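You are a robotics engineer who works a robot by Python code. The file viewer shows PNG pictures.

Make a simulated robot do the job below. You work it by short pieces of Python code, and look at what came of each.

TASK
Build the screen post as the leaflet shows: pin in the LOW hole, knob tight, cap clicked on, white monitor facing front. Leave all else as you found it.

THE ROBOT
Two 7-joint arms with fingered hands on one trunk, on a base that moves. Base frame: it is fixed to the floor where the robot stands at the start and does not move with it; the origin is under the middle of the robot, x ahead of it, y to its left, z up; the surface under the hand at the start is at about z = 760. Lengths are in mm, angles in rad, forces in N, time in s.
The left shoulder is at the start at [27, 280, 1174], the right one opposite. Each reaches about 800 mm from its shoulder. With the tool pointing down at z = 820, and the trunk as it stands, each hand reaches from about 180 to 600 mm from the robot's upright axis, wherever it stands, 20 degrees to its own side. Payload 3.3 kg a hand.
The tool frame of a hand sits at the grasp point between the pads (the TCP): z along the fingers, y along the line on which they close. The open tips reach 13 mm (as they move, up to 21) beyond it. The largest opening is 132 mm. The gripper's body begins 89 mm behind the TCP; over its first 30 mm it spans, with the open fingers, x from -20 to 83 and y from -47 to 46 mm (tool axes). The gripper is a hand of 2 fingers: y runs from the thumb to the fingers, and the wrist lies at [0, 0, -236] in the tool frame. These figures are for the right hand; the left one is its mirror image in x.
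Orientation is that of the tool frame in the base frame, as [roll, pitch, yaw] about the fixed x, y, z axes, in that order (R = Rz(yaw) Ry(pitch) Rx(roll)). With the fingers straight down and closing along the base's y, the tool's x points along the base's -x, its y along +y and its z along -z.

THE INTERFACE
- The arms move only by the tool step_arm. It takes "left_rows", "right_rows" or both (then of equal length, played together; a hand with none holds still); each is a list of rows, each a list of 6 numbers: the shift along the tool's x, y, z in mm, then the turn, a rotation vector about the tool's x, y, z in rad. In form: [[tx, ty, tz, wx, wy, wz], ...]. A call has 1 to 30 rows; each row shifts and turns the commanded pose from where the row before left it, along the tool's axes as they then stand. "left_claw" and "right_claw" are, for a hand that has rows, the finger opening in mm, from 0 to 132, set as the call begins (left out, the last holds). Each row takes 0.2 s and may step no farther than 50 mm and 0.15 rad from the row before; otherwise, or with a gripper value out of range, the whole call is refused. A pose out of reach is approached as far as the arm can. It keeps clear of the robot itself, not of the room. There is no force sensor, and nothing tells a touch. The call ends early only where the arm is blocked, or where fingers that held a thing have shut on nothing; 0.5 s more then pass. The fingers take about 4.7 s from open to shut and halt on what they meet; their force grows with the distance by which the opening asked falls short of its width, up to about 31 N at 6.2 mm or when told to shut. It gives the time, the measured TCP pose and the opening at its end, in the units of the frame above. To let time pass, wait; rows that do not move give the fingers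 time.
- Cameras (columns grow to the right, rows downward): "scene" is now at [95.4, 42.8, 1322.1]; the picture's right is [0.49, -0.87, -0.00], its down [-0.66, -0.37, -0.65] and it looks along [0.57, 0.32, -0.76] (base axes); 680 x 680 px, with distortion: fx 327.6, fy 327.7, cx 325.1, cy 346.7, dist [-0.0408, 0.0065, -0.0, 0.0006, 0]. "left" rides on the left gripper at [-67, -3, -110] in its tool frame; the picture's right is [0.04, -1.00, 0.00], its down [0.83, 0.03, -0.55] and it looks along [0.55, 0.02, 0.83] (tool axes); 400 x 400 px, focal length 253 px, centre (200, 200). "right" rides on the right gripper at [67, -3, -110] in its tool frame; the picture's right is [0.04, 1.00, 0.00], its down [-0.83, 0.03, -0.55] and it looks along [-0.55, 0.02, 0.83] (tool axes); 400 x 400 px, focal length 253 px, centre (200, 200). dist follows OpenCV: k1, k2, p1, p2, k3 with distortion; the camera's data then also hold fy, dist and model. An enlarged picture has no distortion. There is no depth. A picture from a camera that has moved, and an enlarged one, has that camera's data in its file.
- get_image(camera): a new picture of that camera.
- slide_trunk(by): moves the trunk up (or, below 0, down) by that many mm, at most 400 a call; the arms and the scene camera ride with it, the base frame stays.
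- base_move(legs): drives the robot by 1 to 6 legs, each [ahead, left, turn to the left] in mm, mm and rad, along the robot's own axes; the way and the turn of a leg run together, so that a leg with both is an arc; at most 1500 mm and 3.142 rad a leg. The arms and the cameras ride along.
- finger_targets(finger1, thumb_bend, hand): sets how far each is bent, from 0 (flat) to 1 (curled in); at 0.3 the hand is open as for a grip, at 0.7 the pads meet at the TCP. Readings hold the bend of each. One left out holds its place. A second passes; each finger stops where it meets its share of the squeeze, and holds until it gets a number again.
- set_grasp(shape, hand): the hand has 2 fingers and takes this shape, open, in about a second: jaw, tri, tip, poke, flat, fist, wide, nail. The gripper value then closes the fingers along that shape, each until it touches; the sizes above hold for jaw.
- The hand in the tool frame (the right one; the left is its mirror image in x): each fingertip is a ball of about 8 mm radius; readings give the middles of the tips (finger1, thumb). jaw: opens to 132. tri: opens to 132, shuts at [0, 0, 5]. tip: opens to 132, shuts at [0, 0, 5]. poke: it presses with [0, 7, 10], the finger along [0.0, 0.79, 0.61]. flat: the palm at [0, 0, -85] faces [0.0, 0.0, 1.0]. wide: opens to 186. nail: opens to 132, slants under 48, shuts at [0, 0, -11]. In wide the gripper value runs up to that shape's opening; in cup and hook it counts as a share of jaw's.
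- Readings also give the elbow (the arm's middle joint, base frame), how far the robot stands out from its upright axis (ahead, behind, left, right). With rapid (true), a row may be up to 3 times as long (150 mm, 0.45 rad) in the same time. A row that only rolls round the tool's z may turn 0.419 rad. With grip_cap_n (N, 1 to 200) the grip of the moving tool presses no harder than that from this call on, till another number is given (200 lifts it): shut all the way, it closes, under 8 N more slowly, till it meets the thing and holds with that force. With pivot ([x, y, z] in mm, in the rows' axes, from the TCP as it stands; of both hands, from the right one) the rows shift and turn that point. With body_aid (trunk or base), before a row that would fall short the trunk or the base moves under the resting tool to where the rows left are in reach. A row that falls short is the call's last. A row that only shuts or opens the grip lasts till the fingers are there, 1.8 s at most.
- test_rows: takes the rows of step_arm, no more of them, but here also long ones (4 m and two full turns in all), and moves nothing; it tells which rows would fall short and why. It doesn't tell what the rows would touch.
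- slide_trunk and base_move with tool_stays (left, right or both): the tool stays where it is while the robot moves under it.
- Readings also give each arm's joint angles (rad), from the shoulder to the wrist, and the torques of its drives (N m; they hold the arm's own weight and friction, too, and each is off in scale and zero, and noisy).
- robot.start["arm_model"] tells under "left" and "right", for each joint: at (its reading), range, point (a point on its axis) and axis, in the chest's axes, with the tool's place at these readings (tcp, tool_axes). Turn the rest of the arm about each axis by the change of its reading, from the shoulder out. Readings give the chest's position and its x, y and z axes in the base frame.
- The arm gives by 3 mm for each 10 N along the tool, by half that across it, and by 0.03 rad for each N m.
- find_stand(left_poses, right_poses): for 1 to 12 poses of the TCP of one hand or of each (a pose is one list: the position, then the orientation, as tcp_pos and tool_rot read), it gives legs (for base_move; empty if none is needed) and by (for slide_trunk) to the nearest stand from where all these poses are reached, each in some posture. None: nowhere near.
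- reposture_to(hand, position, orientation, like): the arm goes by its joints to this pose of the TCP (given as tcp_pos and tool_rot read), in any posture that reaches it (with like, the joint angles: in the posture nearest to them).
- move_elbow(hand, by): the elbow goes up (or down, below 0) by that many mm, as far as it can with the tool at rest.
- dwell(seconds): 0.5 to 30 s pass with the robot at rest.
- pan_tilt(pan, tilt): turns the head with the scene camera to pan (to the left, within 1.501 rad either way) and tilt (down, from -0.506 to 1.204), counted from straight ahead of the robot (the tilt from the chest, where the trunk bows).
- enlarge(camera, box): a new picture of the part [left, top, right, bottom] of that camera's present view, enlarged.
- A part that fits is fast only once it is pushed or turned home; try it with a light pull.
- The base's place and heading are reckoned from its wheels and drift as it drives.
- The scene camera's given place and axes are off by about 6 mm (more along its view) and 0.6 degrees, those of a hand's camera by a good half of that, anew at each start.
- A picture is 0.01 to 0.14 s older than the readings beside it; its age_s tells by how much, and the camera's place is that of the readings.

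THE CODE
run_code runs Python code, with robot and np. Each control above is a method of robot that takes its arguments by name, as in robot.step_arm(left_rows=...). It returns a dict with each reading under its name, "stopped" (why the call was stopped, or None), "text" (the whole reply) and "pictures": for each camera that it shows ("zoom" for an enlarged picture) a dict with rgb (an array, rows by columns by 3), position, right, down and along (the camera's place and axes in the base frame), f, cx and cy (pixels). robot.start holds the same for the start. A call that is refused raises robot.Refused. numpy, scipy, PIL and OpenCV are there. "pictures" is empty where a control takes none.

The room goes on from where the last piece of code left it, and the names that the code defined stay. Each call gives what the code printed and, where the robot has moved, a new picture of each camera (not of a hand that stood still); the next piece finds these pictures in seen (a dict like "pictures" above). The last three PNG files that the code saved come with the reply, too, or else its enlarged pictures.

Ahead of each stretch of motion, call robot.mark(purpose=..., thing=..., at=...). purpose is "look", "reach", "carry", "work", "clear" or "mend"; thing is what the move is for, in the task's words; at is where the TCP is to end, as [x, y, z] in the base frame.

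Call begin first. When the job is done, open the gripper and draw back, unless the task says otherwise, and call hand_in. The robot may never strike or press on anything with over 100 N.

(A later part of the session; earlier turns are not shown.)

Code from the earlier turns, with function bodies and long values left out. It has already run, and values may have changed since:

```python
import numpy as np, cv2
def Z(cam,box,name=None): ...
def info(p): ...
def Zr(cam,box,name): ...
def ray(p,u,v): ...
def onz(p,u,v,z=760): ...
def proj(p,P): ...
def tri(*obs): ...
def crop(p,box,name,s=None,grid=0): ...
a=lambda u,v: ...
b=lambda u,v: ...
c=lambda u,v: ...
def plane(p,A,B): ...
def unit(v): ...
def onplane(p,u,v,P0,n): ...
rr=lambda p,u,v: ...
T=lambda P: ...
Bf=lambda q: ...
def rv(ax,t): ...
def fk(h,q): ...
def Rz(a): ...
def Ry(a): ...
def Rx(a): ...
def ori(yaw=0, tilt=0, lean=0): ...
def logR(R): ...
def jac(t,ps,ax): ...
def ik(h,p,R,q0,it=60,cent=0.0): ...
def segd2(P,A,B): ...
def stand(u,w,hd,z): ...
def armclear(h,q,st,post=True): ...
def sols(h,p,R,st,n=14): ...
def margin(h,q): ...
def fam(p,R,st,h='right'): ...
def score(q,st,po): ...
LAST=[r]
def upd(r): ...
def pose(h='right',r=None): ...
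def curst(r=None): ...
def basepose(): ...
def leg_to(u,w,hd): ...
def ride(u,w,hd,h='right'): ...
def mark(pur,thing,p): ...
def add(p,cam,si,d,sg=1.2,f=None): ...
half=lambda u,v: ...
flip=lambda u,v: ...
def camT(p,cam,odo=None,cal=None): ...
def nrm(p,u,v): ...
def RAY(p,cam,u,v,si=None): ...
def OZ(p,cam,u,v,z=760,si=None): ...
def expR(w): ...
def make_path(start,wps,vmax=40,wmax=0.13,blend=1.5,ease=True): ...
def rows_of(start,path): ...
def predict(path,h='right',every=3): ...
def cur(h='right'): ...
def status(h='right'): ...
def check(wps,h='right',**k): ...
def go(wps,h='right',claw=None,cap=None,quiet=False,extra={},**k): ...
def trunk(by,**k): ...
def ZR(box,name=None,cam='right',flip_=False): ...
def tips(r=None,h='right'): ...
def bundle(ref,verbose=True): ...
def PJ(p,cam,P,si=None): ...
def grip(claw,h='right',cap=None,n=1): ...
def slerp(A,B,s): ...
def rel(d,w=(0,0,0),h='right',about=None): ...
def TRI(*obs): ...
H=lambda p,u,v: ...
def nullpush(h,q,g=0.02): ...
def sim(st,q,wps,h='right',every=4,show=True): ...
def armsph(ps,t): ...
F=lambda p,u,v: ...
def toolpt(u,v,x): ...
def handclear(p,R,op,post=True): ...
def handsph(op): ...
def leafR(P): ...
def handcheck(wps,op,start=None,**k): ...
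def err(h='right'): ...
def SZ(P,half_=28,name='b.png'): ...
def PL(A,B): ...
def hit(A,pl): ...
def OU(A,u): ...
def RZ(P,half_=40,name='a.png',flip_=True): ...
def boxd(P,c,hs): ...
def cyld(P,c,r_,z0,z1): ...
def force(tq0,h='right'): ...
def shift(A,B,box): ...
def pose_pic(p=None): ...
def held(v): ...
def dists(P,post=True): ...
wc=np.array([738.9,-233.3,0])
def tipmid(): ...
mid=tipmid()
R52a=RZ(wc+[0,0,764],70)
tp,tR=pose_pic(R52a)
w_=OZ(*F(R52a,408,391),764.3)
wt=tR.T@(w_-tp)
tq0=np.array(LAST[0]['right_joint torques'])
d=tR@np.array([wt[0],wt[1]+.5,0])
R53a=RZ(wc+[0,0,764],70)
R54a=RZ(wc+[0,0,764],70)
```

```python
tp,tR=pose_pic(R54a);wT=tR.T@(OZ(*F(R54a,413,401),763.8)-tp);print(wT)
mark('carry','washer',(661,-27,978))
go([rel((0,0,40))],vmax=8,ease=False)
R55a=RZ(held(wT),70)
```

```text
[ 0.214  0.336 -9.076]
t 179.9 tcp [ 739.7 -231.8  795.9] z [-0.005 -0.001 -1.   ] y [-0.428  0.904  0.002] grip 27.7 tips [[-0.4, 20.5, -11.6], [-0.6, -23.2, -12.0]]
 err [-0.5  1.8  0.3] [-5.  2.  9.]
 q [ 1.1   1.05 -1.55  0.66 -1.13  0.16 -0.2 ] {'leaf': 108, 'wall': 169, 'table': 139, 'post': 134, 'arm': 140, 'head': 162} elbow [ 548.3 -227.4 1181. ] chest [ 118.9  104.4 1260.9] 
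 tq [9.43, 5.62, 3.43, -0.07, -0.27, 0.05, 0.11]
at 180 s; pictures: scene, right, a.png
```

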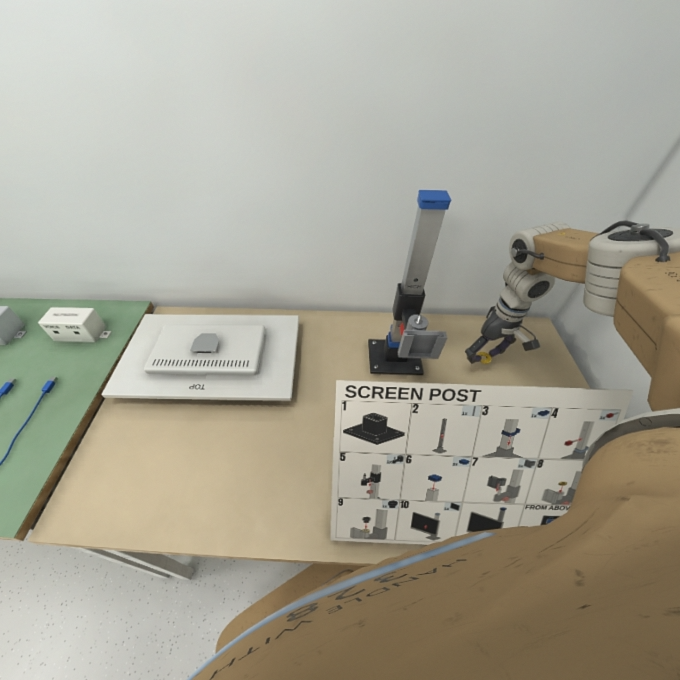

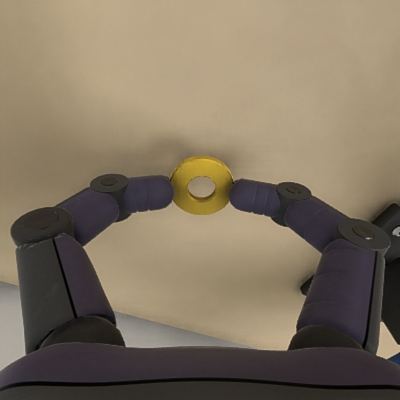

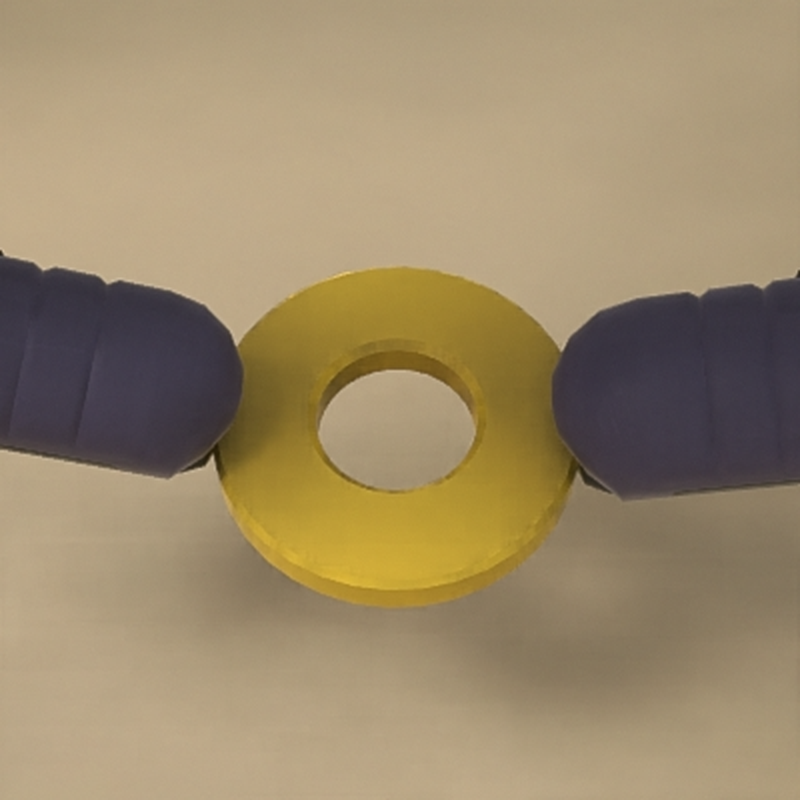

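```python
trunk(115)
Rw1=ori(8,0)
wps=[((690,-140,1005),ori(15,0)),((662,-27,1010),Rw1)]
handcheck(wps,60);check(wps+[((662,-27,975),Rw1)])
go(wps,vmax=26)
R56a=RZ([661,-27,1008],70);S56=SZ([655,-27,1000],32)
```

```text
hand {'leaf': (126, 9), 'wall': (170, 0), 'table': (137, 0), 'post': (33, 7), 'arm': (2, 6), 'head': (12, 6)}
11 rows
3 True [ 720. -197.  946.] [ 0.98  1.15 -1.18  1.01 -1.32 -0.11  0.03] {'leaf': 194, 'wall': 183, 'table': 287, 'post': 108, 'arm': 143, 'head': 150} [ 539. -258. 1305.]
6 True [ 685. -115. 1002.] [ 1.32  1.18 -1.49  1.48 -1.41 -0.09  0.66] {'leaf': 185, 'wall': 203, 'table': 344, 'post': 52, 'arm': 131, 'head': 125} [ 548. -256. 1343.]
9 True [664. -34. 992.] [ 1.36  0.99 -1.58  1.54 -1.39 -0.11  1.  ] {'leaf': 161, 'wall': 237, 'table': 333, 'post': 40, 'arm': 98, 'head': 98} [ 569. -204. 1337.]
11 True [662. -27. 975.] [ 1.33  0.96 -1.59  1.51 -1.35 -0.13  1.  ] {'leaf': 151, 'wall': 237, 'table': 316, 'post': 39, 'arm': 81, 'head': 82} [ 570. -197. 1329.]
every row is in reach
right fingertips at the last pose, as now bent (base frame): [[648.0, -121.0, 989.0], [647.0, -165.0, 989.0]]
t 185.7 tcp [ 663.   -27.9 1012.6] z [ 0.002  0.009 -1.   ] y [-0.137  0.991  0.009] grip 26.1 tips [[0.4, 20.2, -11.1], [0.2, -22.9, -10.9]]
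 err [ 1.  -0.9  2.6] [ 9. -2. -3.]
 q [ 1.56  1.   -1.8   1.62 -1.33 -0.02  1.09] {'leaf': 171, 'wall': 248, 'table': 356, 'post': 46, 'arm': 121, 'head': 118} elbow [ 564.9 -206.2 1371.4] chest [ 116.   104.5 1376.2] 
 tq [10.49, -0.59, 5.5, 0.51, -0.08, -0.02, 0.08]
at 186 s; pictures: scene, right, left, a.png, b.png
```

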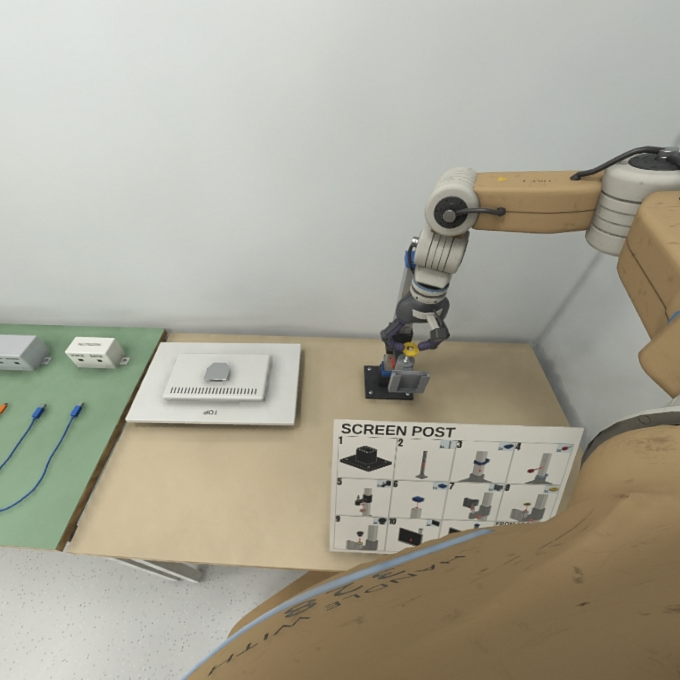

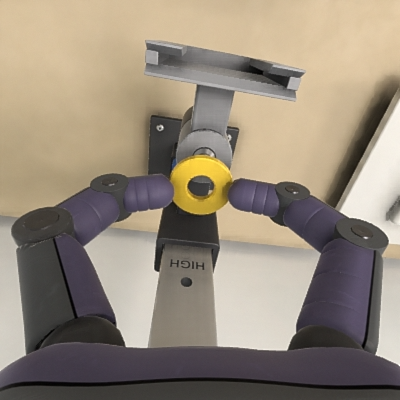

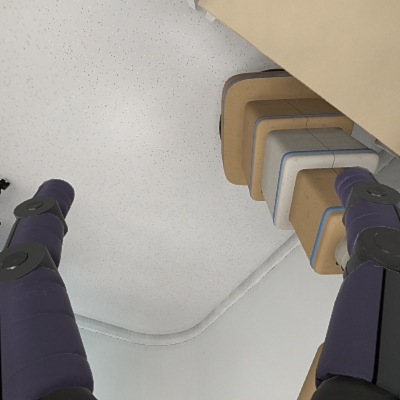

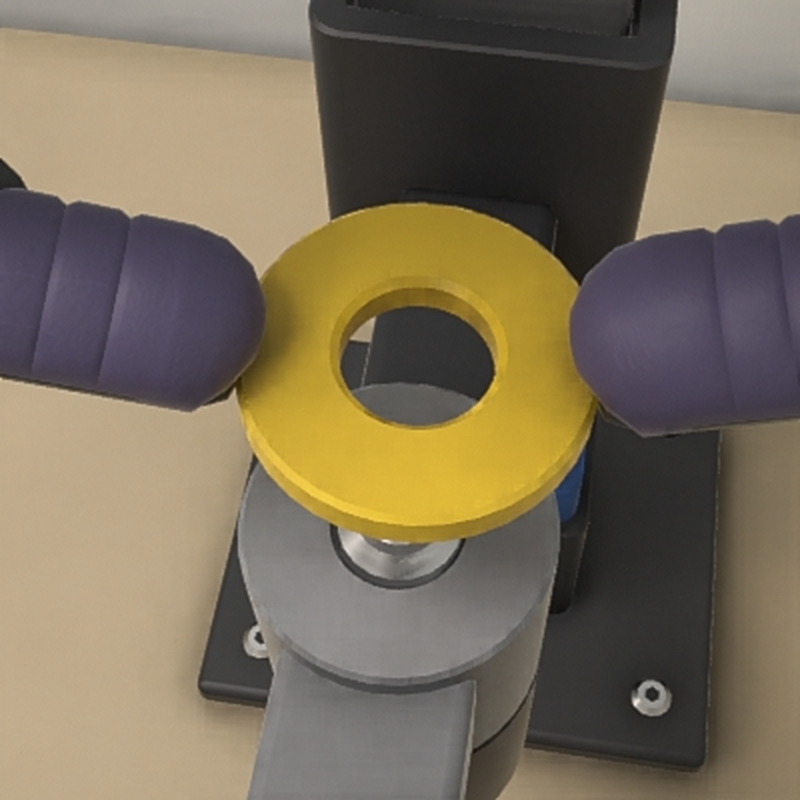

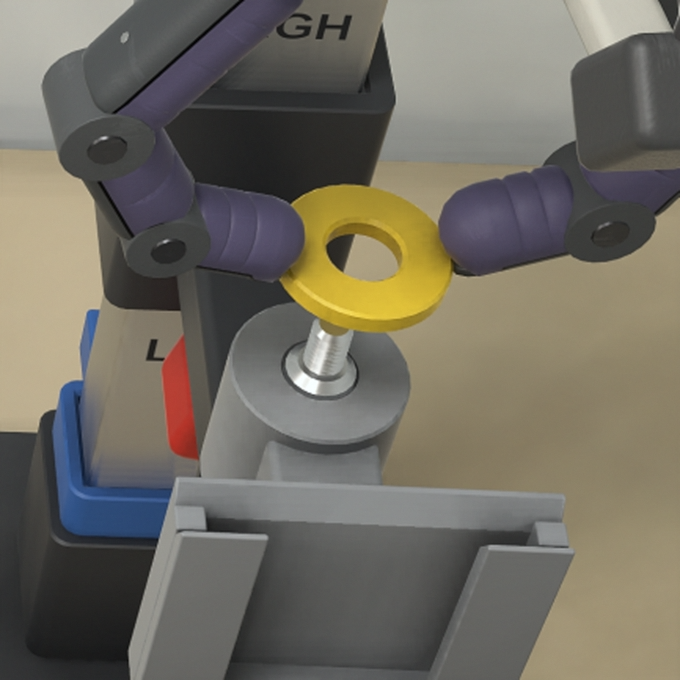

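```python
print(status())
print(pose_pic())
a=RZ((660.5,-27,1005),45,'a.png'); b=SZ((660.5,-27,1005),45,'b.png')
```

```text
t 185.7 tcp [ 663.   -27.9 1012.6] z [ 0.002  0.009 -1.   ] y [-0.137  0.991  0.009] grip 26.1 tips [[0.4, 20.2, -11.1], [0.2, -22.9, -10.9]]
 err [ 1.  -0.9  2.6] [ 9. -2. -3.]
 q [ 1.56  1.   -1.8   1.62 -1.33 -0.02  1.09] {'leaf': 171, 'wall': 248, 'table': 356, 'post': 46, 'arm': 121, 'head': 118} elbow [ 564.9 -206.2 1371.4] chest [ 116.   104.5 1376.2] 
 tq [10.49, -0.59, 5.5, 0.51, -0.08, -0.02, 0.08]
None
(array([ 661.419,  -29.238, 1011.281]), array([[-0.991, -0.135, -0.001],
       [-0.135,  0.991,  0.004],
       [ 0.001,  0.004, -1.   ]]))
at 186 s; pictures: a.png, b.png
```

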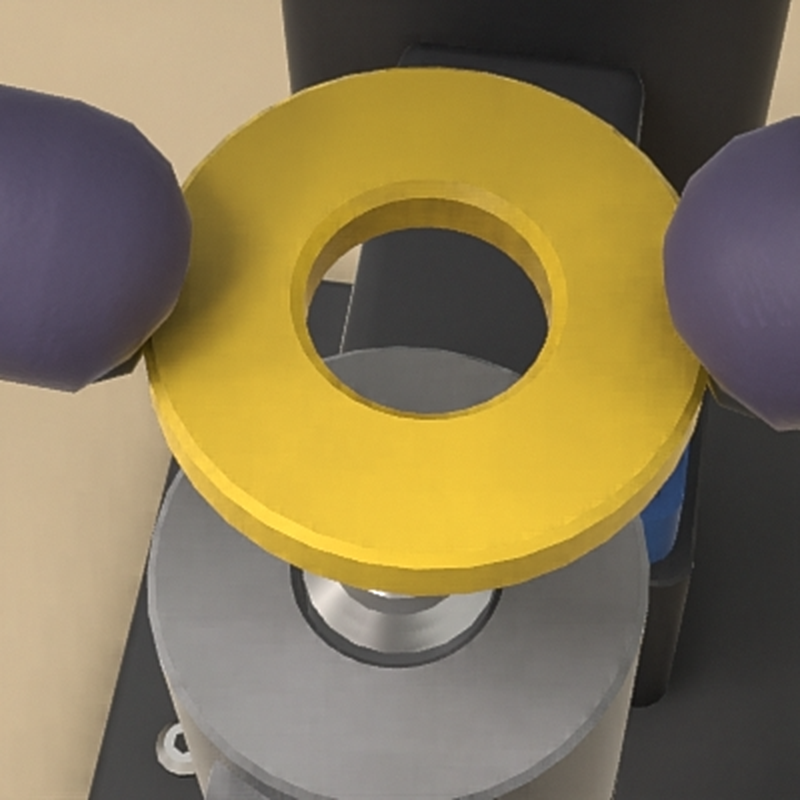

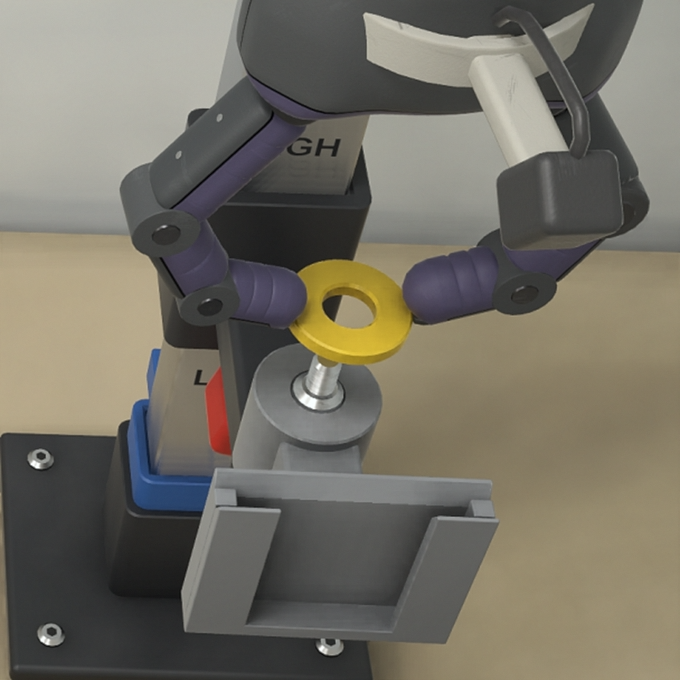

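```python
Wc=TRI(F(a,428,298),(b,'scene',349,306));Bc=TRI(F(a,398,572),(b,'scene',318,392))
print(Wc,Bc,cur()[0])
print(OZ(*F(a,398,572),981.5),OZ(b,'scene',318,392,981.5))
# ring size check
for z in (1014,1016,1018,1020,1022):
    l=OZ(*F(a,148,335),z);r_=OZ(*F(a,706,345),z);print(z,np.linalg.norm(l-r_),OZ(*F(a,428,298),z),OZ(b,'scene',349,306,z))
```

```text
(array([ 661. ,  -28.7, 1018.3]), 0.51) (array([658.7, -26.5, 984.2]), 0.48) [ 662.  -27. 1010.]
[659.5 -26.6 981.5] [661.5 -27.  981.5]
1014 33.17890896337612 [ 663.   -28.5 1014. ] [ 665.4  -29.7 1014. ]
1016 32.57069234756916 [ 661.8  -28.7 1016. ] [ 663.6  -29.2 1016. ]
1018 32.061347445171435 [ 660.6  -29.  1018. ] [ 661.8  -28.6 1018. ]
1020 31.453139747885274 [ 659.4  -29.2 1020. ] [ 660.  -28. 1020.]
1022 30.844934754348227 [ 658.2  -29.4 1022. ] [ 658.2  -27.4 1022. ]
at 186 s; pictures: none, as the robot has not moved
```

```python
p,R=cur()
p1=p+np.array([-2.0,2.0,-10]);p2=p+np.array([-1.7,2.0,-29])
mark('carry','washer',p2)
r=go([(p1,R),(p2,R)],vmax=6)
a=RZ((660.5,-27,985),45,'a.png'); b=SZ((660.5,-27,985),35,'b.png')
print(pose_pic())
```

```text
t 187.5 tcp [660.3 -23.5 985. ] z [ 0.002  0.009 -1.   ] y [-0.137  0.991  0.009] grip 26.1 tips [[0.4, 20.2, -11.1], [0.2, -22.9, -10.9]]
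 err [0.  1.5 4. ] [ 9. -2. -3.]
 q [ 1.53  0.97 -1.88  1.59 -1.22 -0.03  1.09] {'leaf': 154, 'wall': 247, 'table': 328, 'post': 44, 'arm': 93, 'head': 91} elbow [ 569.3 -194.  1359.4] chest [ 117.3  105.8 1377.1] 
 tq [10.93, 0.19, 5.47, 0.79, -0.19, -0.05, 0.14]
(array([659.533, -26.559, 984.219]), array([[-0.991, -0.135, -0.002],
       [-0.135,  0.991,  0.004],
       [ 0.001,  0.004, -1.   ]]))
at 188 s; pictures: scene, right, a.png, b.png
```

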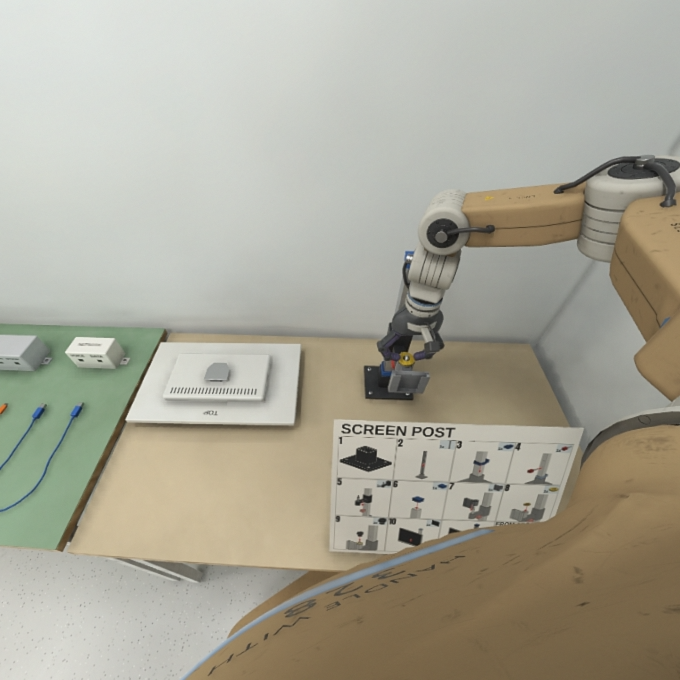

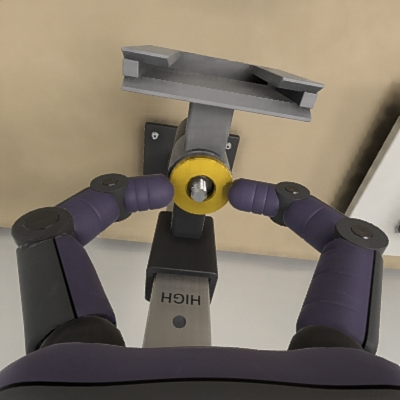

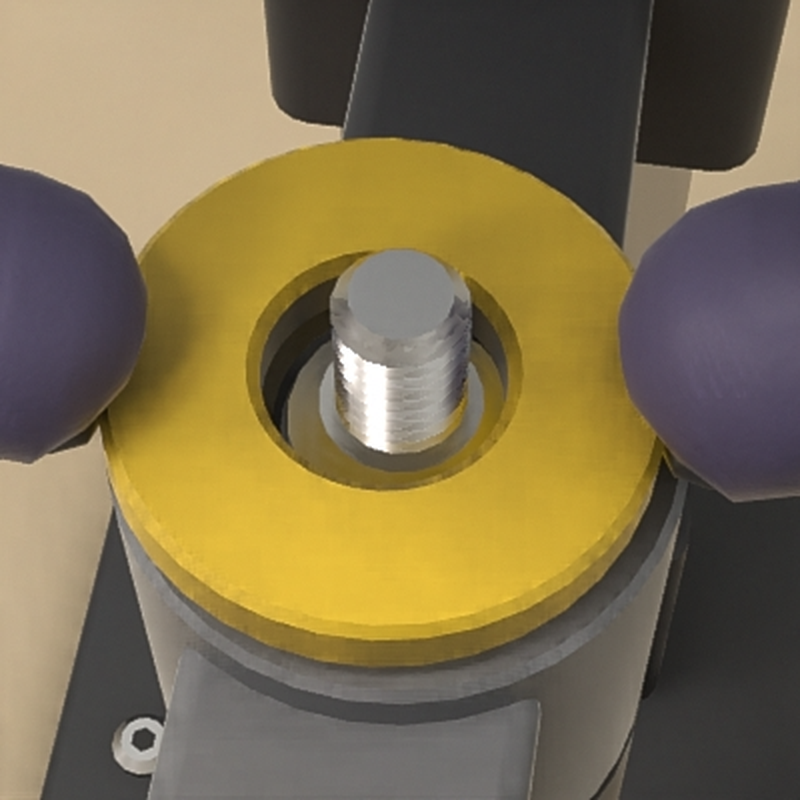

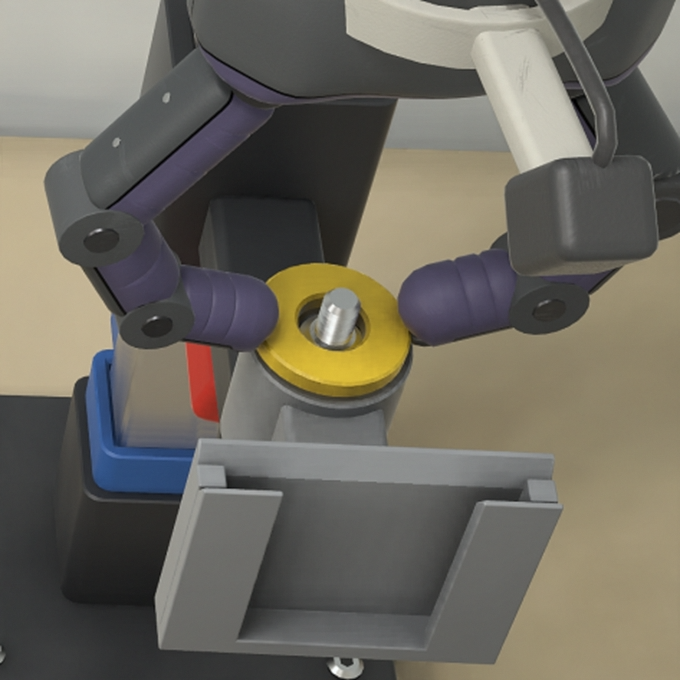

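```python
p,R=cur()
p2=p+np.array([0.4,-0.6,-3.6])
mark('carry','washer',p2)
r=go([(p2,R)],vmax=4,quiet=True)
mark('clear','washer',p2)
r=grip(42)
a=RZ((660.5,-27,985),45,'a.png'); b=SZ((660.5,-27,985),35,'b.png')
print(pose_pic())
```

```text
t 189.6 tcp [661.7 -24.8 979.3] z [ 0.002  0.009 -1.   ] y [-0.137  0.991  0.009] grip 41.0 tips [[0.2, 28.6, -10.8], [-0.8, -29.8, -10.7]]
 err [1.  0.8 1.9] [ 9. -2. -3.]
 q [ 1.52  0.97 -1.88  1.58 -1.21 -0.03  1.08] {'leaf': 151, 'wall': 247, 'table': 322, 'post': 43, 'arm': 87, 'head': 86} elbow [ 570.9 -193.4 1358.6] chest [ 116.4  105.3 1376.1] 
 tq [11.11, -0.35, 5.51, 0.37, -0.19, 0.07, 0.05]
(array([662.31 , -27.566, 979.678]), array([[-0.991, -0.133,  0.   ],
       [-0.133,  0.991,  0.004],
       [-0.001,  0.004, -1.   ]]))
at 190 s; pictures: scene, right, a.png, b.png
```

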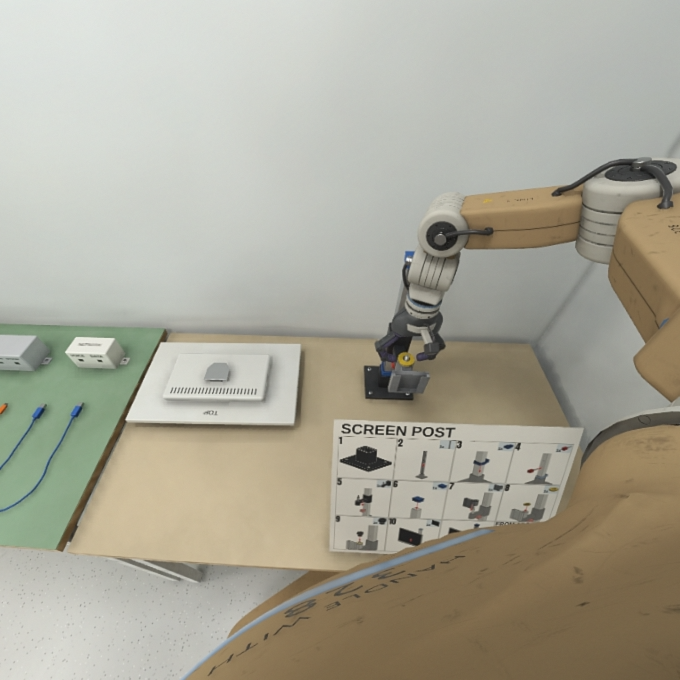

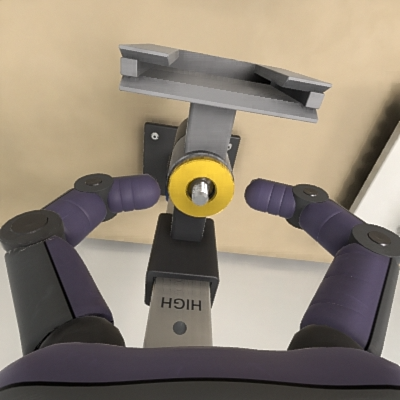

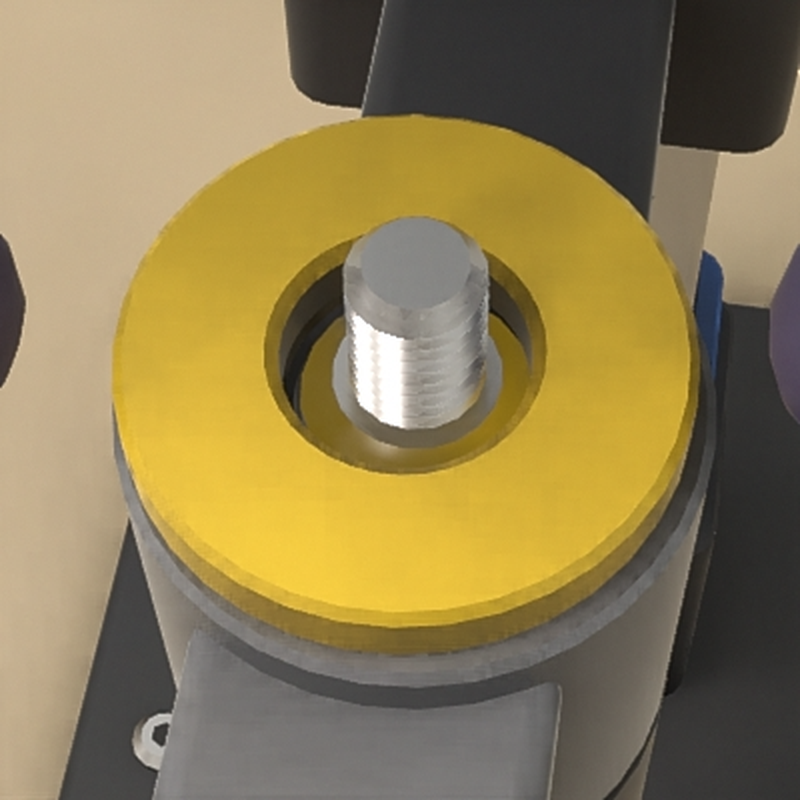

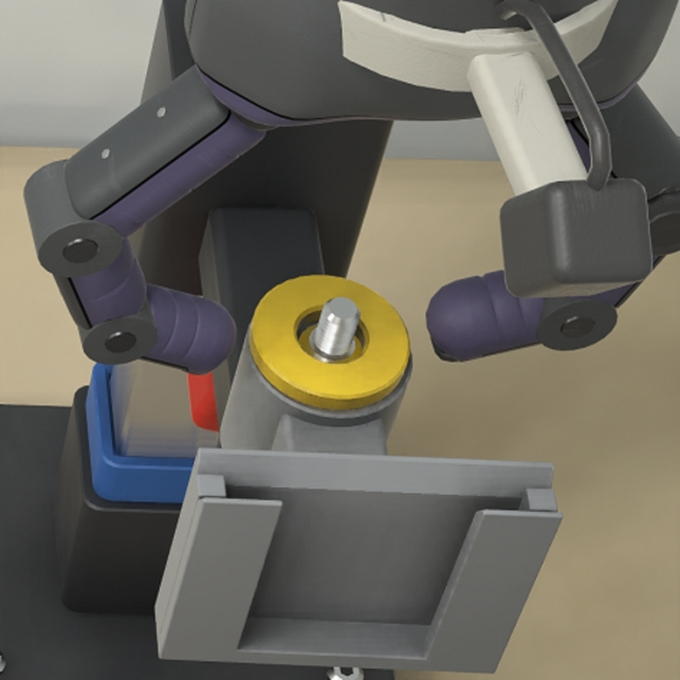

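```python
R57=a;S57=b
Wc=TRI(F(a,405,353),(b,'scene',331,333));St=TRI(F(a,415,263),(b,'scene',343,309))
print(Wc,St)
for z in (981.5,984,986,988):
    print(z,'washer dia',np.linalg.norm(OZ(*F(a,112,365),z)-OZ(*F(a,700,365),z)).round(1),'barrel',np.linalg.norm(OZ(*F(a,113,435),z)-OZ(*F(a,717,425),z)).round(1),
      'front bottom washer',OZ(*F(a,410,655),z),'front barrel top',OZ(*F(a,412,675),z),OZ(*F(a,412,689),z), 'hole',OZ(*F(a,405,353),z))
b=SZ((660.5,-27,985),14,'b.png')
```

```text
(array([663.5, -26.6, 985. ]), 0.07) (array([663.5, -27.4, 993.8]), 0.37)
981.5 washer dia 35.7 barrel 35.9 front bottom washer [646.  -30.  981.5] front barrel top [644.8 -30.3 981.5] [644.  -30.4 981.5] hole [665.5 -26.2 981.5]
984 washer dia 34.9 barrel 35.2 front bottom washer [644.9 -30.2 984. ] front barrel top [643.8 -30.5 984. ] [643.  -30.7 984. ] hole [664.  -26.5 984. ]
986 washer dia 34.3 barrel 34.6 front bottom washer [644.  -30.4 986. ] front barrel top [642.9 -30.7 986. ] [642.1 -30.8 986. ] hole [662.8 -26.7 986. ]
988 washer dia 33.7 barrel 33.9 front bottom washer [643.1 -30.6 988. ] front barrel top [642.  -30.9 988. ] [641.3 -31.  988. ] hole [661.5 -27.  988. ]
at 190 s; pictures: b.png
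```

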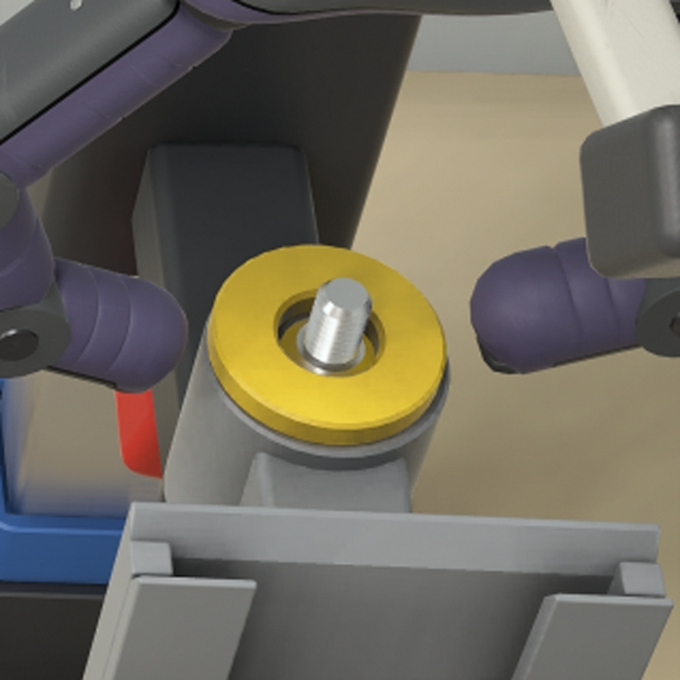

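```python
p,R=cur()
wA=[(p+np.array([0,0,36]),R),(np.array([650,-130,1010.]),ori(6,0)),(np.array([635,-200,930.]),ori(4,0))]
wB=[(np.array([590,-380,875.]),ori(0,0)),(np.array([550,-396,850.]),ori(0,0))]
check(wA+wB);handcheck(wA+wB,60)
print(handclear(*wA[-1],132))
from PIL import Image
Image.fromarray(np.asarray(R53a['rgb']).astype('uint8')).save('a.png')
```

```text
16 rows
3 True [ 658.  -52. 1006.] [ 1.59  1.05 -1.88  1.65 -1.28 -0.02  1.07] {'leaf': 164, 'wall': 240, 'table': 347, 'post': 47, 'arm': 113, 'head': 109} [ 564. -219. 1370.]
6 True [ 646. -147.  986.] [ 1.56  1.32 -1.93  1.71 -1.21 -0.06  0.89] {'leaf': 143, 'wall': 170, 'table': 327, 'post': 100, 'arm': 136, 'head': 112} [ 527. -290. 1365.]
9 True [ 626. -234.  921.] [ 1.37  1.46 -2.04  1.6  -0.9  -0.04  0.68] {'leaf': 97, 'wall': 136, 'table': 262, 'post': 177, 'arm': 176, 'head': 141} [ 497. -323. 1352.]
12 True [ 600. -338.  887.] [ 1.21  1.56 -2.17  1.41 -0.61  0.13  0.51] {'leaf': 69, 'wall': 114, 'table': 228, 'post': 277, 'arm': 274, 'head': 237} [ 472. -346. 1351.]
15 True [ 555. -394.  853.] [ 1.    1.52 -2.35  1.31 -0.22  0.23  0.59] {'leaf': 65, 'wall': 76, 'table': 194, 'post': 344, 'arm': 330, 'head': 292} [ 470. -346. 1340.]
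16 True [ 550. -396.  850.] [ 0.98  1.51 -2.37  1.31 -0.19  0.23  0.6 ] {'leaf': 63, 'wall': 74, 'table': 191, 'post': 349, 'arm': 333, 'head': 295} [ 470. -345. 1338.]
every row is in reach
right fingertips at the last pose, as now bent (base frame): [[477.0, -456.0, 862.0], [467.0, -514.0, 862.0]]
hand {'leaf': (20, 10), 'wall': (51, 15), 'table': (74, 15), 'post': (40, 0), 'arm': (2, 2), 'head': (10, 1)}
{'leaf': 54, 'wall': 234, 'table': 154, 'post': 131, 'arm': 77, 'head': 54}
at 190 s; pictures: scene, a.png
```

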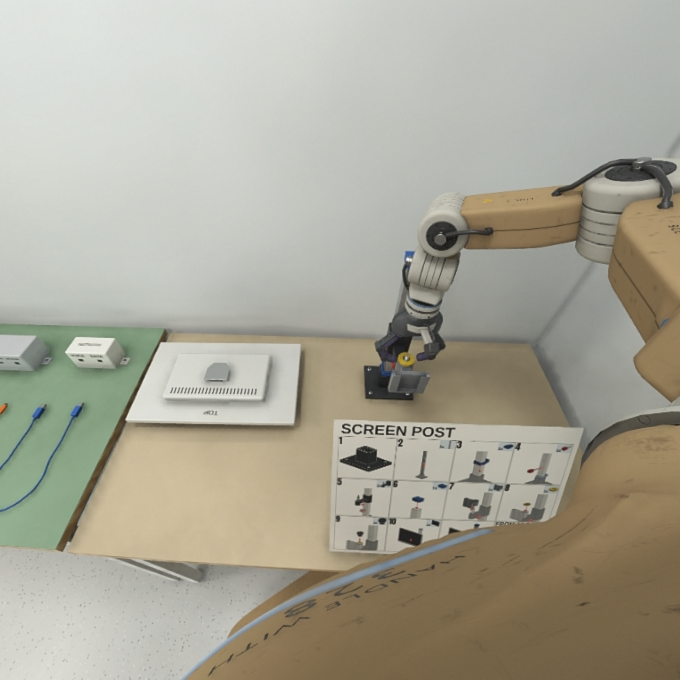

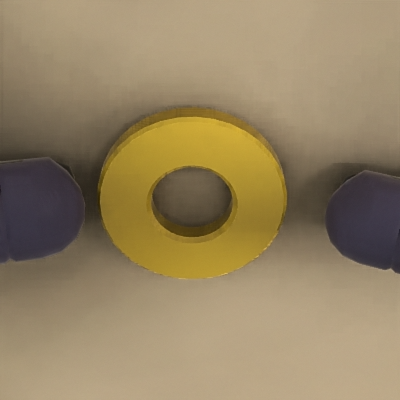

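```python
p,R=cur()
up=(p+np.array([0,0,48]),R)
mark('clear','washer',up[0])
r=go([up],vmax=25,quiet=True)
mark('reach','knob',(550,-396,845))
r=upd(robot.set_grasp(shape='jaw',hand='right'))
wB=[(np.array([655,-150,1020.]),ori(6,0)),(np.array([650,-215,900.]),ori(4,0)),(np.array([615,-385,850.]),ori(0,0)),(np.array([550,-396,845.]),ori(0,0))]
print(cur()[0],pose()[0])
check(wB);handcheck(wB,132);handcheck(wB,60)
```

```text
[ 660.7  -25.6 1025.4] [ 660.931  -26.432 1030.   ]
16 rows
3 True [ 658.  -83. 1023.] [ 1.71  1.14 -1.98  1.71 -1.28  0.01  1.04] {'leaf': 175, 'wall': 214, 'table': 364, 'post': 56, 'arm': 136, 'head': 127} [ 555. -245. 1386.]
6 True [ 653. -174.  975.] [ 1.61  1.35 -2.06  1.65 -1.12 -0.03  0.8 ] {'leaf': 143, 'wall': 161, 'table': 316, 'post': 116, 'arm': 147, 'head': 122} [ 523. -298. 1368.]
9 True [ 643. -246.  893.] [ 1.35  1.36 -2.18  1.43 -0.75  0.06  0.66] {'leaf': 108, 'wall': 155, 'table': 234, 'post': 179, 'arm': 179, 'head': 148} [ 515. -304. 1344.]
12 True [ 618. -354.  859.] [ 1.11  1.4  -2.28  1.19 -0.42  0.27  0.59] {'leaf': 88, 'wall': 117, 'table': 200, 'post': 278, 'arm': 279, 'head': 250} [ 498. -321. 1330.]
15 True [ 557. -395.  846.] [ 0.92  1.48 -2.34  1.27 -0.16  0.24  0.63] {'leaf': 66, 'wall': 76, 'table': 187, 'post': 344, 'arm': 330, 'head': 292} [ 477. -341. 1333.]
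16 True [ 550. -396.  845.] [ 0.91  1.49 -2.34  1.29 -0.15  0.23  0.63] {'leaf': 63, 'wall': 74, 'table': 186, 'post': 349, 'arm': 333, 'head': 294} [ 475. -343. 1335.]
every row is in reach
right fingertips at the last pose, as now bent (base frame): [[485.0, -413.0, 841.0], [459.0, -557.0, 841.0]]
hand {'leaf': (22, 15), 'wall': (38, 15), 'table': (69, 15), 'post': (41, 0), 'arm': (15, 3), 'head': (22, 3)}
hand {'leaf': (34, 15), 'wall': (51, 15), 'table': (69, 15), 'post': (41, 0), 'arm': (15, 1), 'head': (27, 2)}
at 192 s; pictures: scene, right
```

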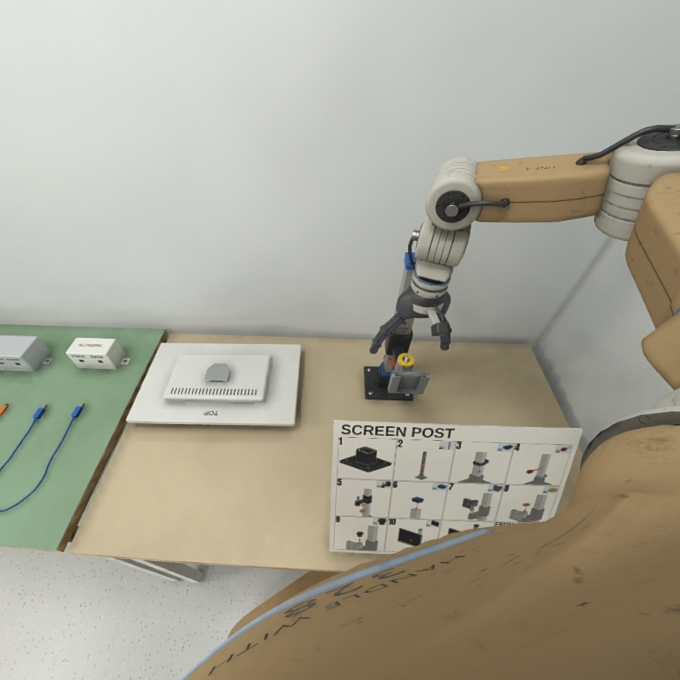

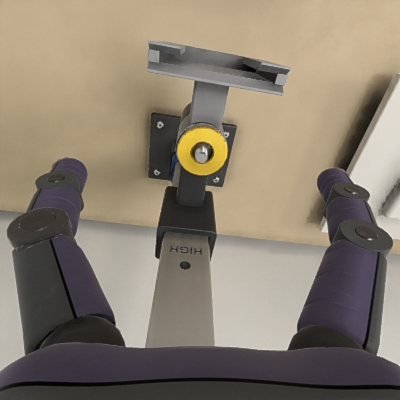

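```python
R58=RZ((640,-27,995),70,'c.png')
wB[0]=(np.array([655,-155,1035.]),ori(6,0));wB[1]=(np.array([652,-215,900.]),ori(4,0))
r=go(wB,claw=60,cap=200)
a=RZ((548.5,-396,780),45,'a.png');R59=a
print(pose_pic())
```

```text
t 195.9 tcp [ 549.5 -396.2  845.2] z [ 0.005  0.005 -1.   ] y [0.005 1.    0.005] grip 59.7 tips [[0.8, 36.7, 4.7], [0.2, -38.7, 4.8]]
 err [-0.5 -0.2  0.2] [ 5. -5. -5.]
 q [ 0.78  1.51 -2.18  1.29 -0.17  0.23  0.61] {'leaf': 65, 'wall': 70, 'table': 187, 'post': 355, 'arm': 337, 'head': 299} elbow [ 467.4 -346.6 1338.2] chest [ 114.5  102.8 1375.6] 
 tq [1.34, 10.06, 1.36, -1.14, -0.21, 0.06, 0.04]
(array([ 549.543, -397.491,  844.755]), array([[-1.   ,  0.006,  0.002],
       [ 0.006,  1.   ,  0.002],
       [-0.002,  0.002, -1.   ]]))
at 196 s; pictures: scene, right, c.png, a.png
```

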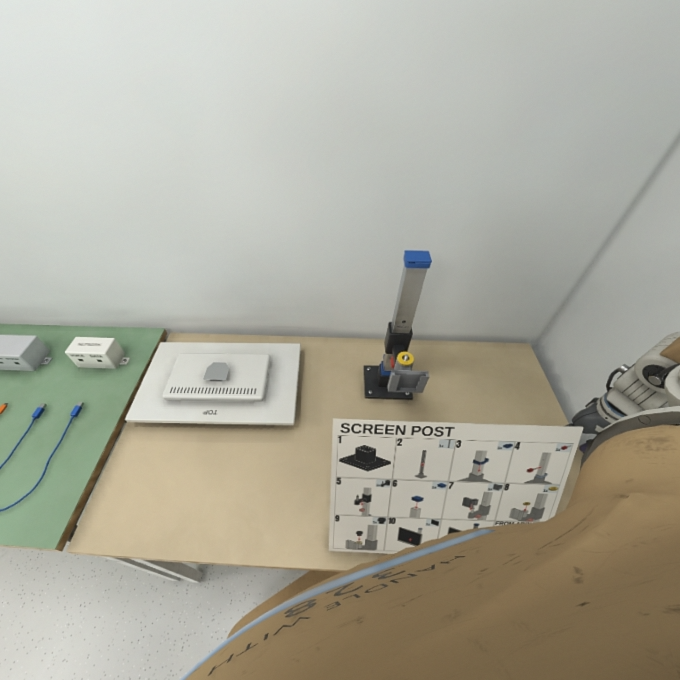

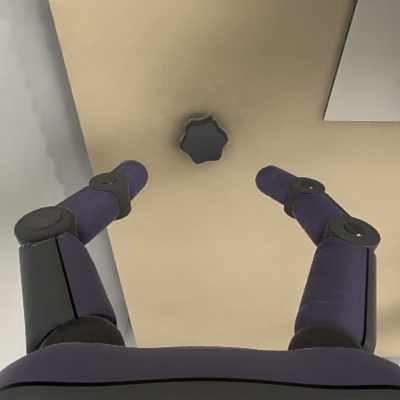

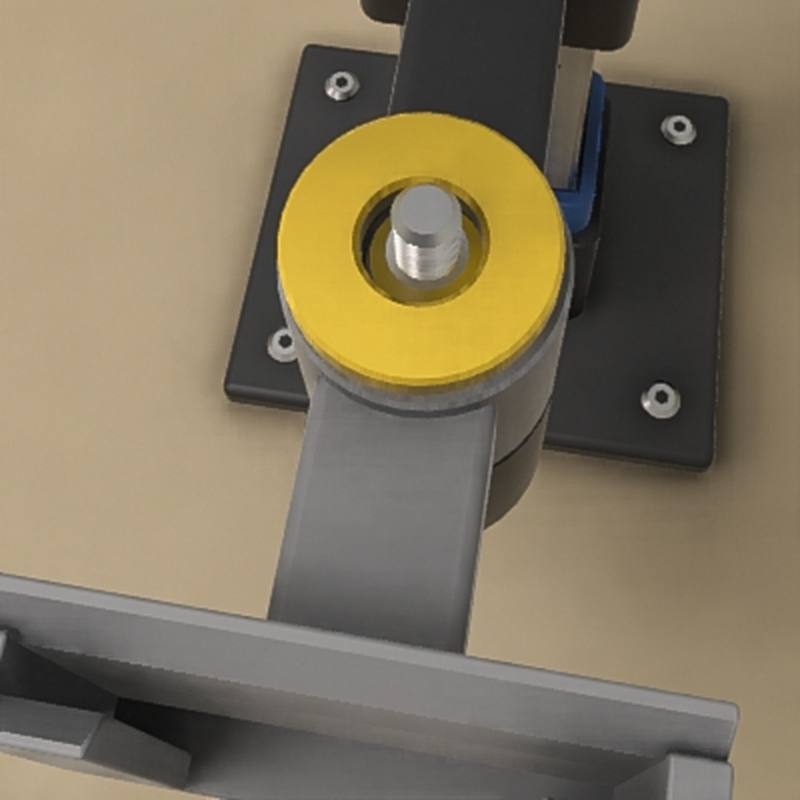

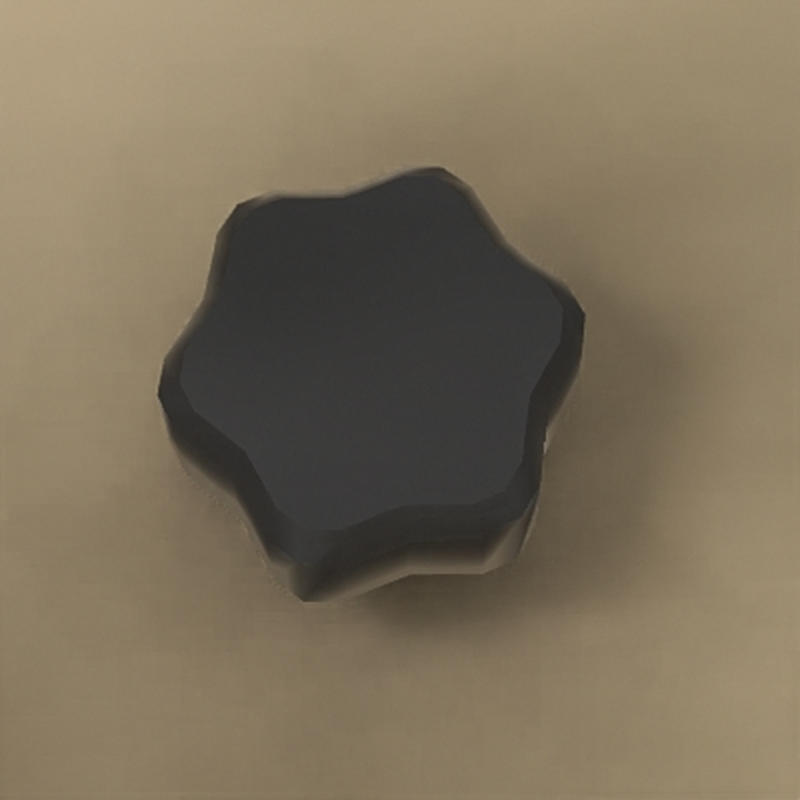

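```python
lob=[(238,203),(442,168),(585,316),(528,520),(300,562),(159,395)]
for z in (783,786,789):
    P=np.array([OZ(*F(a,*l),z) for l in lob]);c=P.mean(0);d=P-c
    print(z,c.round(1),np.hypot(d[:,0],d[:,1]).round(1),(np.degrees(np.arctan2(d[:,1],d[:,0]))%60).round(1))
top=[(248,208),(432,178),(561,312),(515,482),(315,528),(181,378)]
P=np.array([OZ(*F(a,*l),788) for l in top]);c=P.mean(0);d=P-c
print(c.round(1),np.hypot(d[:,0],d[:,1]).round(1),(np.degrees(np.arctan2(d[:,1],d[:,0]))%60).round(1))
for yw in (-40,-12,0,18,20):
    print(yw,handclear(np.array([548,-396,785.]),ori(yw,0),55))
```

```text
783 [ 551.  -394.2  783. ] [18.5 18.2 18.1 18.6 18.2 18.3] [43.  43.7 42.9 43.8 43.4 42.9]
786 [ 549.8 -394.3  786. ] [18.2 17.8 17.7 18.4 17.9 17.9] [42.9 43.7 42.8 43.7 43.5 42.8]
789 [ 548.6 -394.4  789. ] [17.9 17.6 17.4 18.1 17.6 17.6] [43.  43.5 42.8 43.8 43.1 42.9]
[ 550.  -394.3  788. ] [16.3 15.6 15.5 16.  15.8 16. ] [44.  44.4 41.9 46.  45.3 42.6]
-40 {'leaf': 27, 'wall': 65, 'table': 9, 'post': 335, 'arm': 314, 'head': 289}
-12 {'leaf': 36, 'wall': 53, 'table': 9, 'post': 337, 'arm': 309, 'head': 289}
0 {'leaf': 28, 'wall': 52, 'table': 9, 'post': 342, 'arm': 312, 'head': 289}
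18 {'leaf': 24, 'wall': 55, 'table': 9, 'post': 354, 'arm': 320, 'head': 289}
20 {'leaf': 25, 'wall': 55, 'table': 9, 'post': 355, 'arm': 321, 'head': 289}
at 196 s; pictures: none, as the robot has not moved
```

```python
Rk=ori(-16.7,0);pk=np.array([550.3,-393.3,786.])
mark('reach','knob',pk)
r=go([(pk,Rk)],claw=46,vmax=20)
a=RZ((550,-394,783),60,'a.png');R60=a
print(pose_pic(),tips())
```

```text
t 197.5 tcp [ 549.2 -392.   785.1] z [ 0.003  0.007 -1.   ] y [0.296 0.955 0.008] grip 46.3 tips [[-0.2, 30.0, 5.6], [0.7, -30.5, 3.7]]
 err [-1.1  1.3 -0.9] [ 7. -3. -9.]
 q [ 0.52  1.27 -2.13  1.02  0.04  0.29  1.07] {'leaf': 51, 'wall': 74, 'table': 127, 'post': 337, 'arm': 328, 'head': 288} elbow [ 474.3 -318.  1272. ] chest [ 114.4  102.9 1375.6] 
 tq [2.39, 11.85, 0.64, -1.17, -0.11, -0.07, 0.05]
(array([ 548.669, -393.694,  786.218]), array([[-0.955,  0.297,  0.   ],
       [ 0.297,  0.955,  0.006],
       [ 0.002,  0.005, -1.   ]])) [array([ 558.287, -363.347,  779.728]), array([ 539.54 , -420.889,  781.168])]
at 198 s; pictures: scene, right, a.png
```

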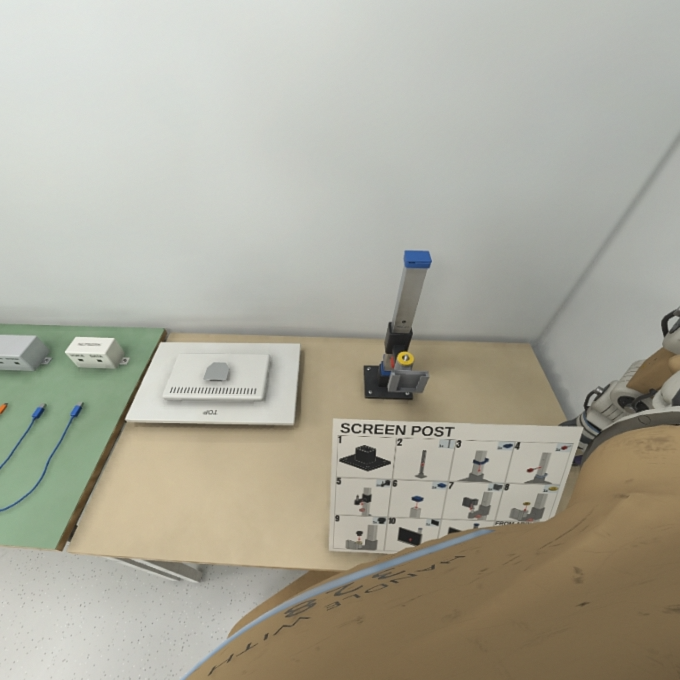

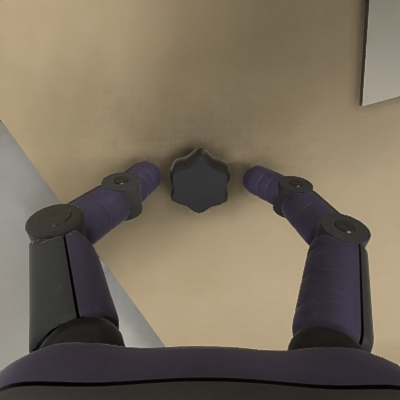

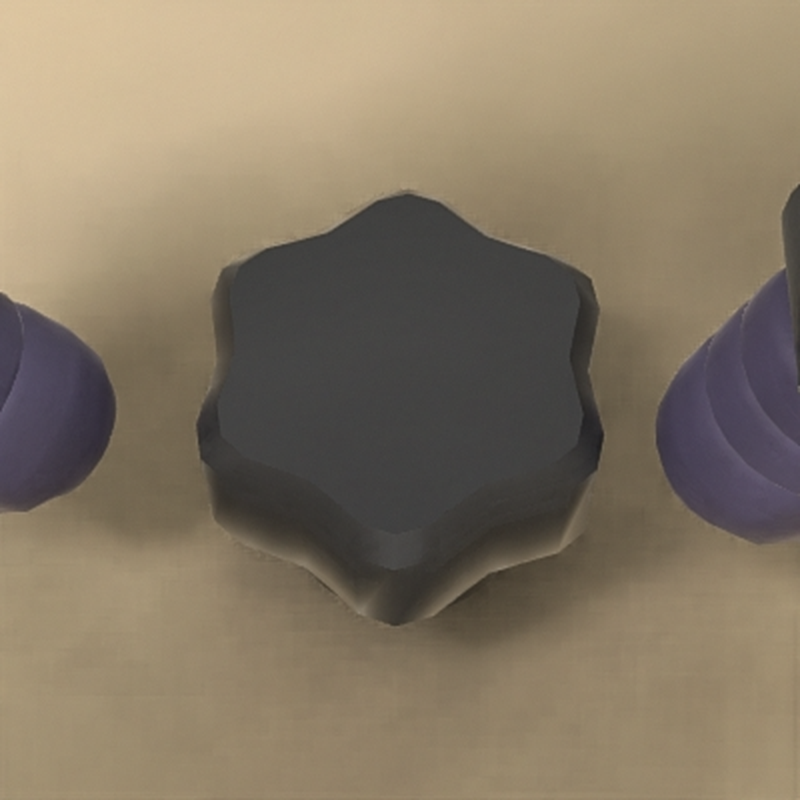

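```python
lob2=[(221,268),(408,190),(595,282),(598,468),(398,567),(200,456)]
P=[]
for l1,l2 in zip(lob,lob2):
    X=TRI(F(R59,*l1),F(R60,*l2));print(X);P.append(X[0])
print(np.mean(P,0).round(1))
print('bottom',TRI(F(R59,306,600),F(R60,396,625)),'top',TRI(F(R59,315,528),F(R60,398,533)))
print('tipmid',held([0.2,-0.3,4.7]))
```

```text
(array([ 561. , -382.2,  790.8]), 0.31)
(array([ 565.3, -399.1,  789.9]), 0.33)
(array([ 552.2, -411.3,  790. ]), 0.16)
(array([ 536.1, -406.5,  789. ]), 0.6)
(array([ 531.4, -389.3,  791.3]), 0.38)
(array([ 544. , -377.2,  791.5]), 0.4)
[ 548.3 -394.3  790.4]
bottom (array([ 532. , -389.1,  779.1]), 0.4) top (array([ 534.4, -390.1,  790.4]), 0.47)
tipmid [ 548.4 -393.9  781.5]
at 198 s; pictures: none, as the robot has not moved
```

```python
r=go([rel((0.8,-0.2,0.8))],claw=0,quiet=True)
r=grip(0)
a=RZ((550,-394,783),60,'a.png');R61=a
print(pose_pic(),tips())
```

```text
t 199.7 tcp [ 550.1 -393.7  786.3] z [ 0.003  0.007 -1.   ] y [0.295 0.956 0.008] grip 29.8 tips [[-0.6, 21.5, 4.1], [0.2, -19.9, 2.7]]
 err [-1.  -0.2 -0.5] [ 7. -3. -8.]
 q [ 0.52  1.27 -2.13  1.02  0.03  0.3   1.07] {'leaf': 53, 'wall': 73, 'table': 129, 'post': 337, 'arm': 329, 'head': 288} elbow [ 475.3 -314.7 1274.8] chest [ 114.5  102.9 1375.6] 
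 tq [1.85, 11.79, 0.29, -0.93, -0.17, -0.02, 0.11]
(array([ 549.673, -394.911,  785.767]), array([[-0.956,  0.295, -0.   ],
       [ 0.295,  0.956,  0.007],
       [ 0.002,  0.007, -1.   ]])) [array([ 557.035, -373.257,  782.364]), array([ 544.07 , -412.593,  783.449])]
at 200 s; pictures: scene, right, a.png
```

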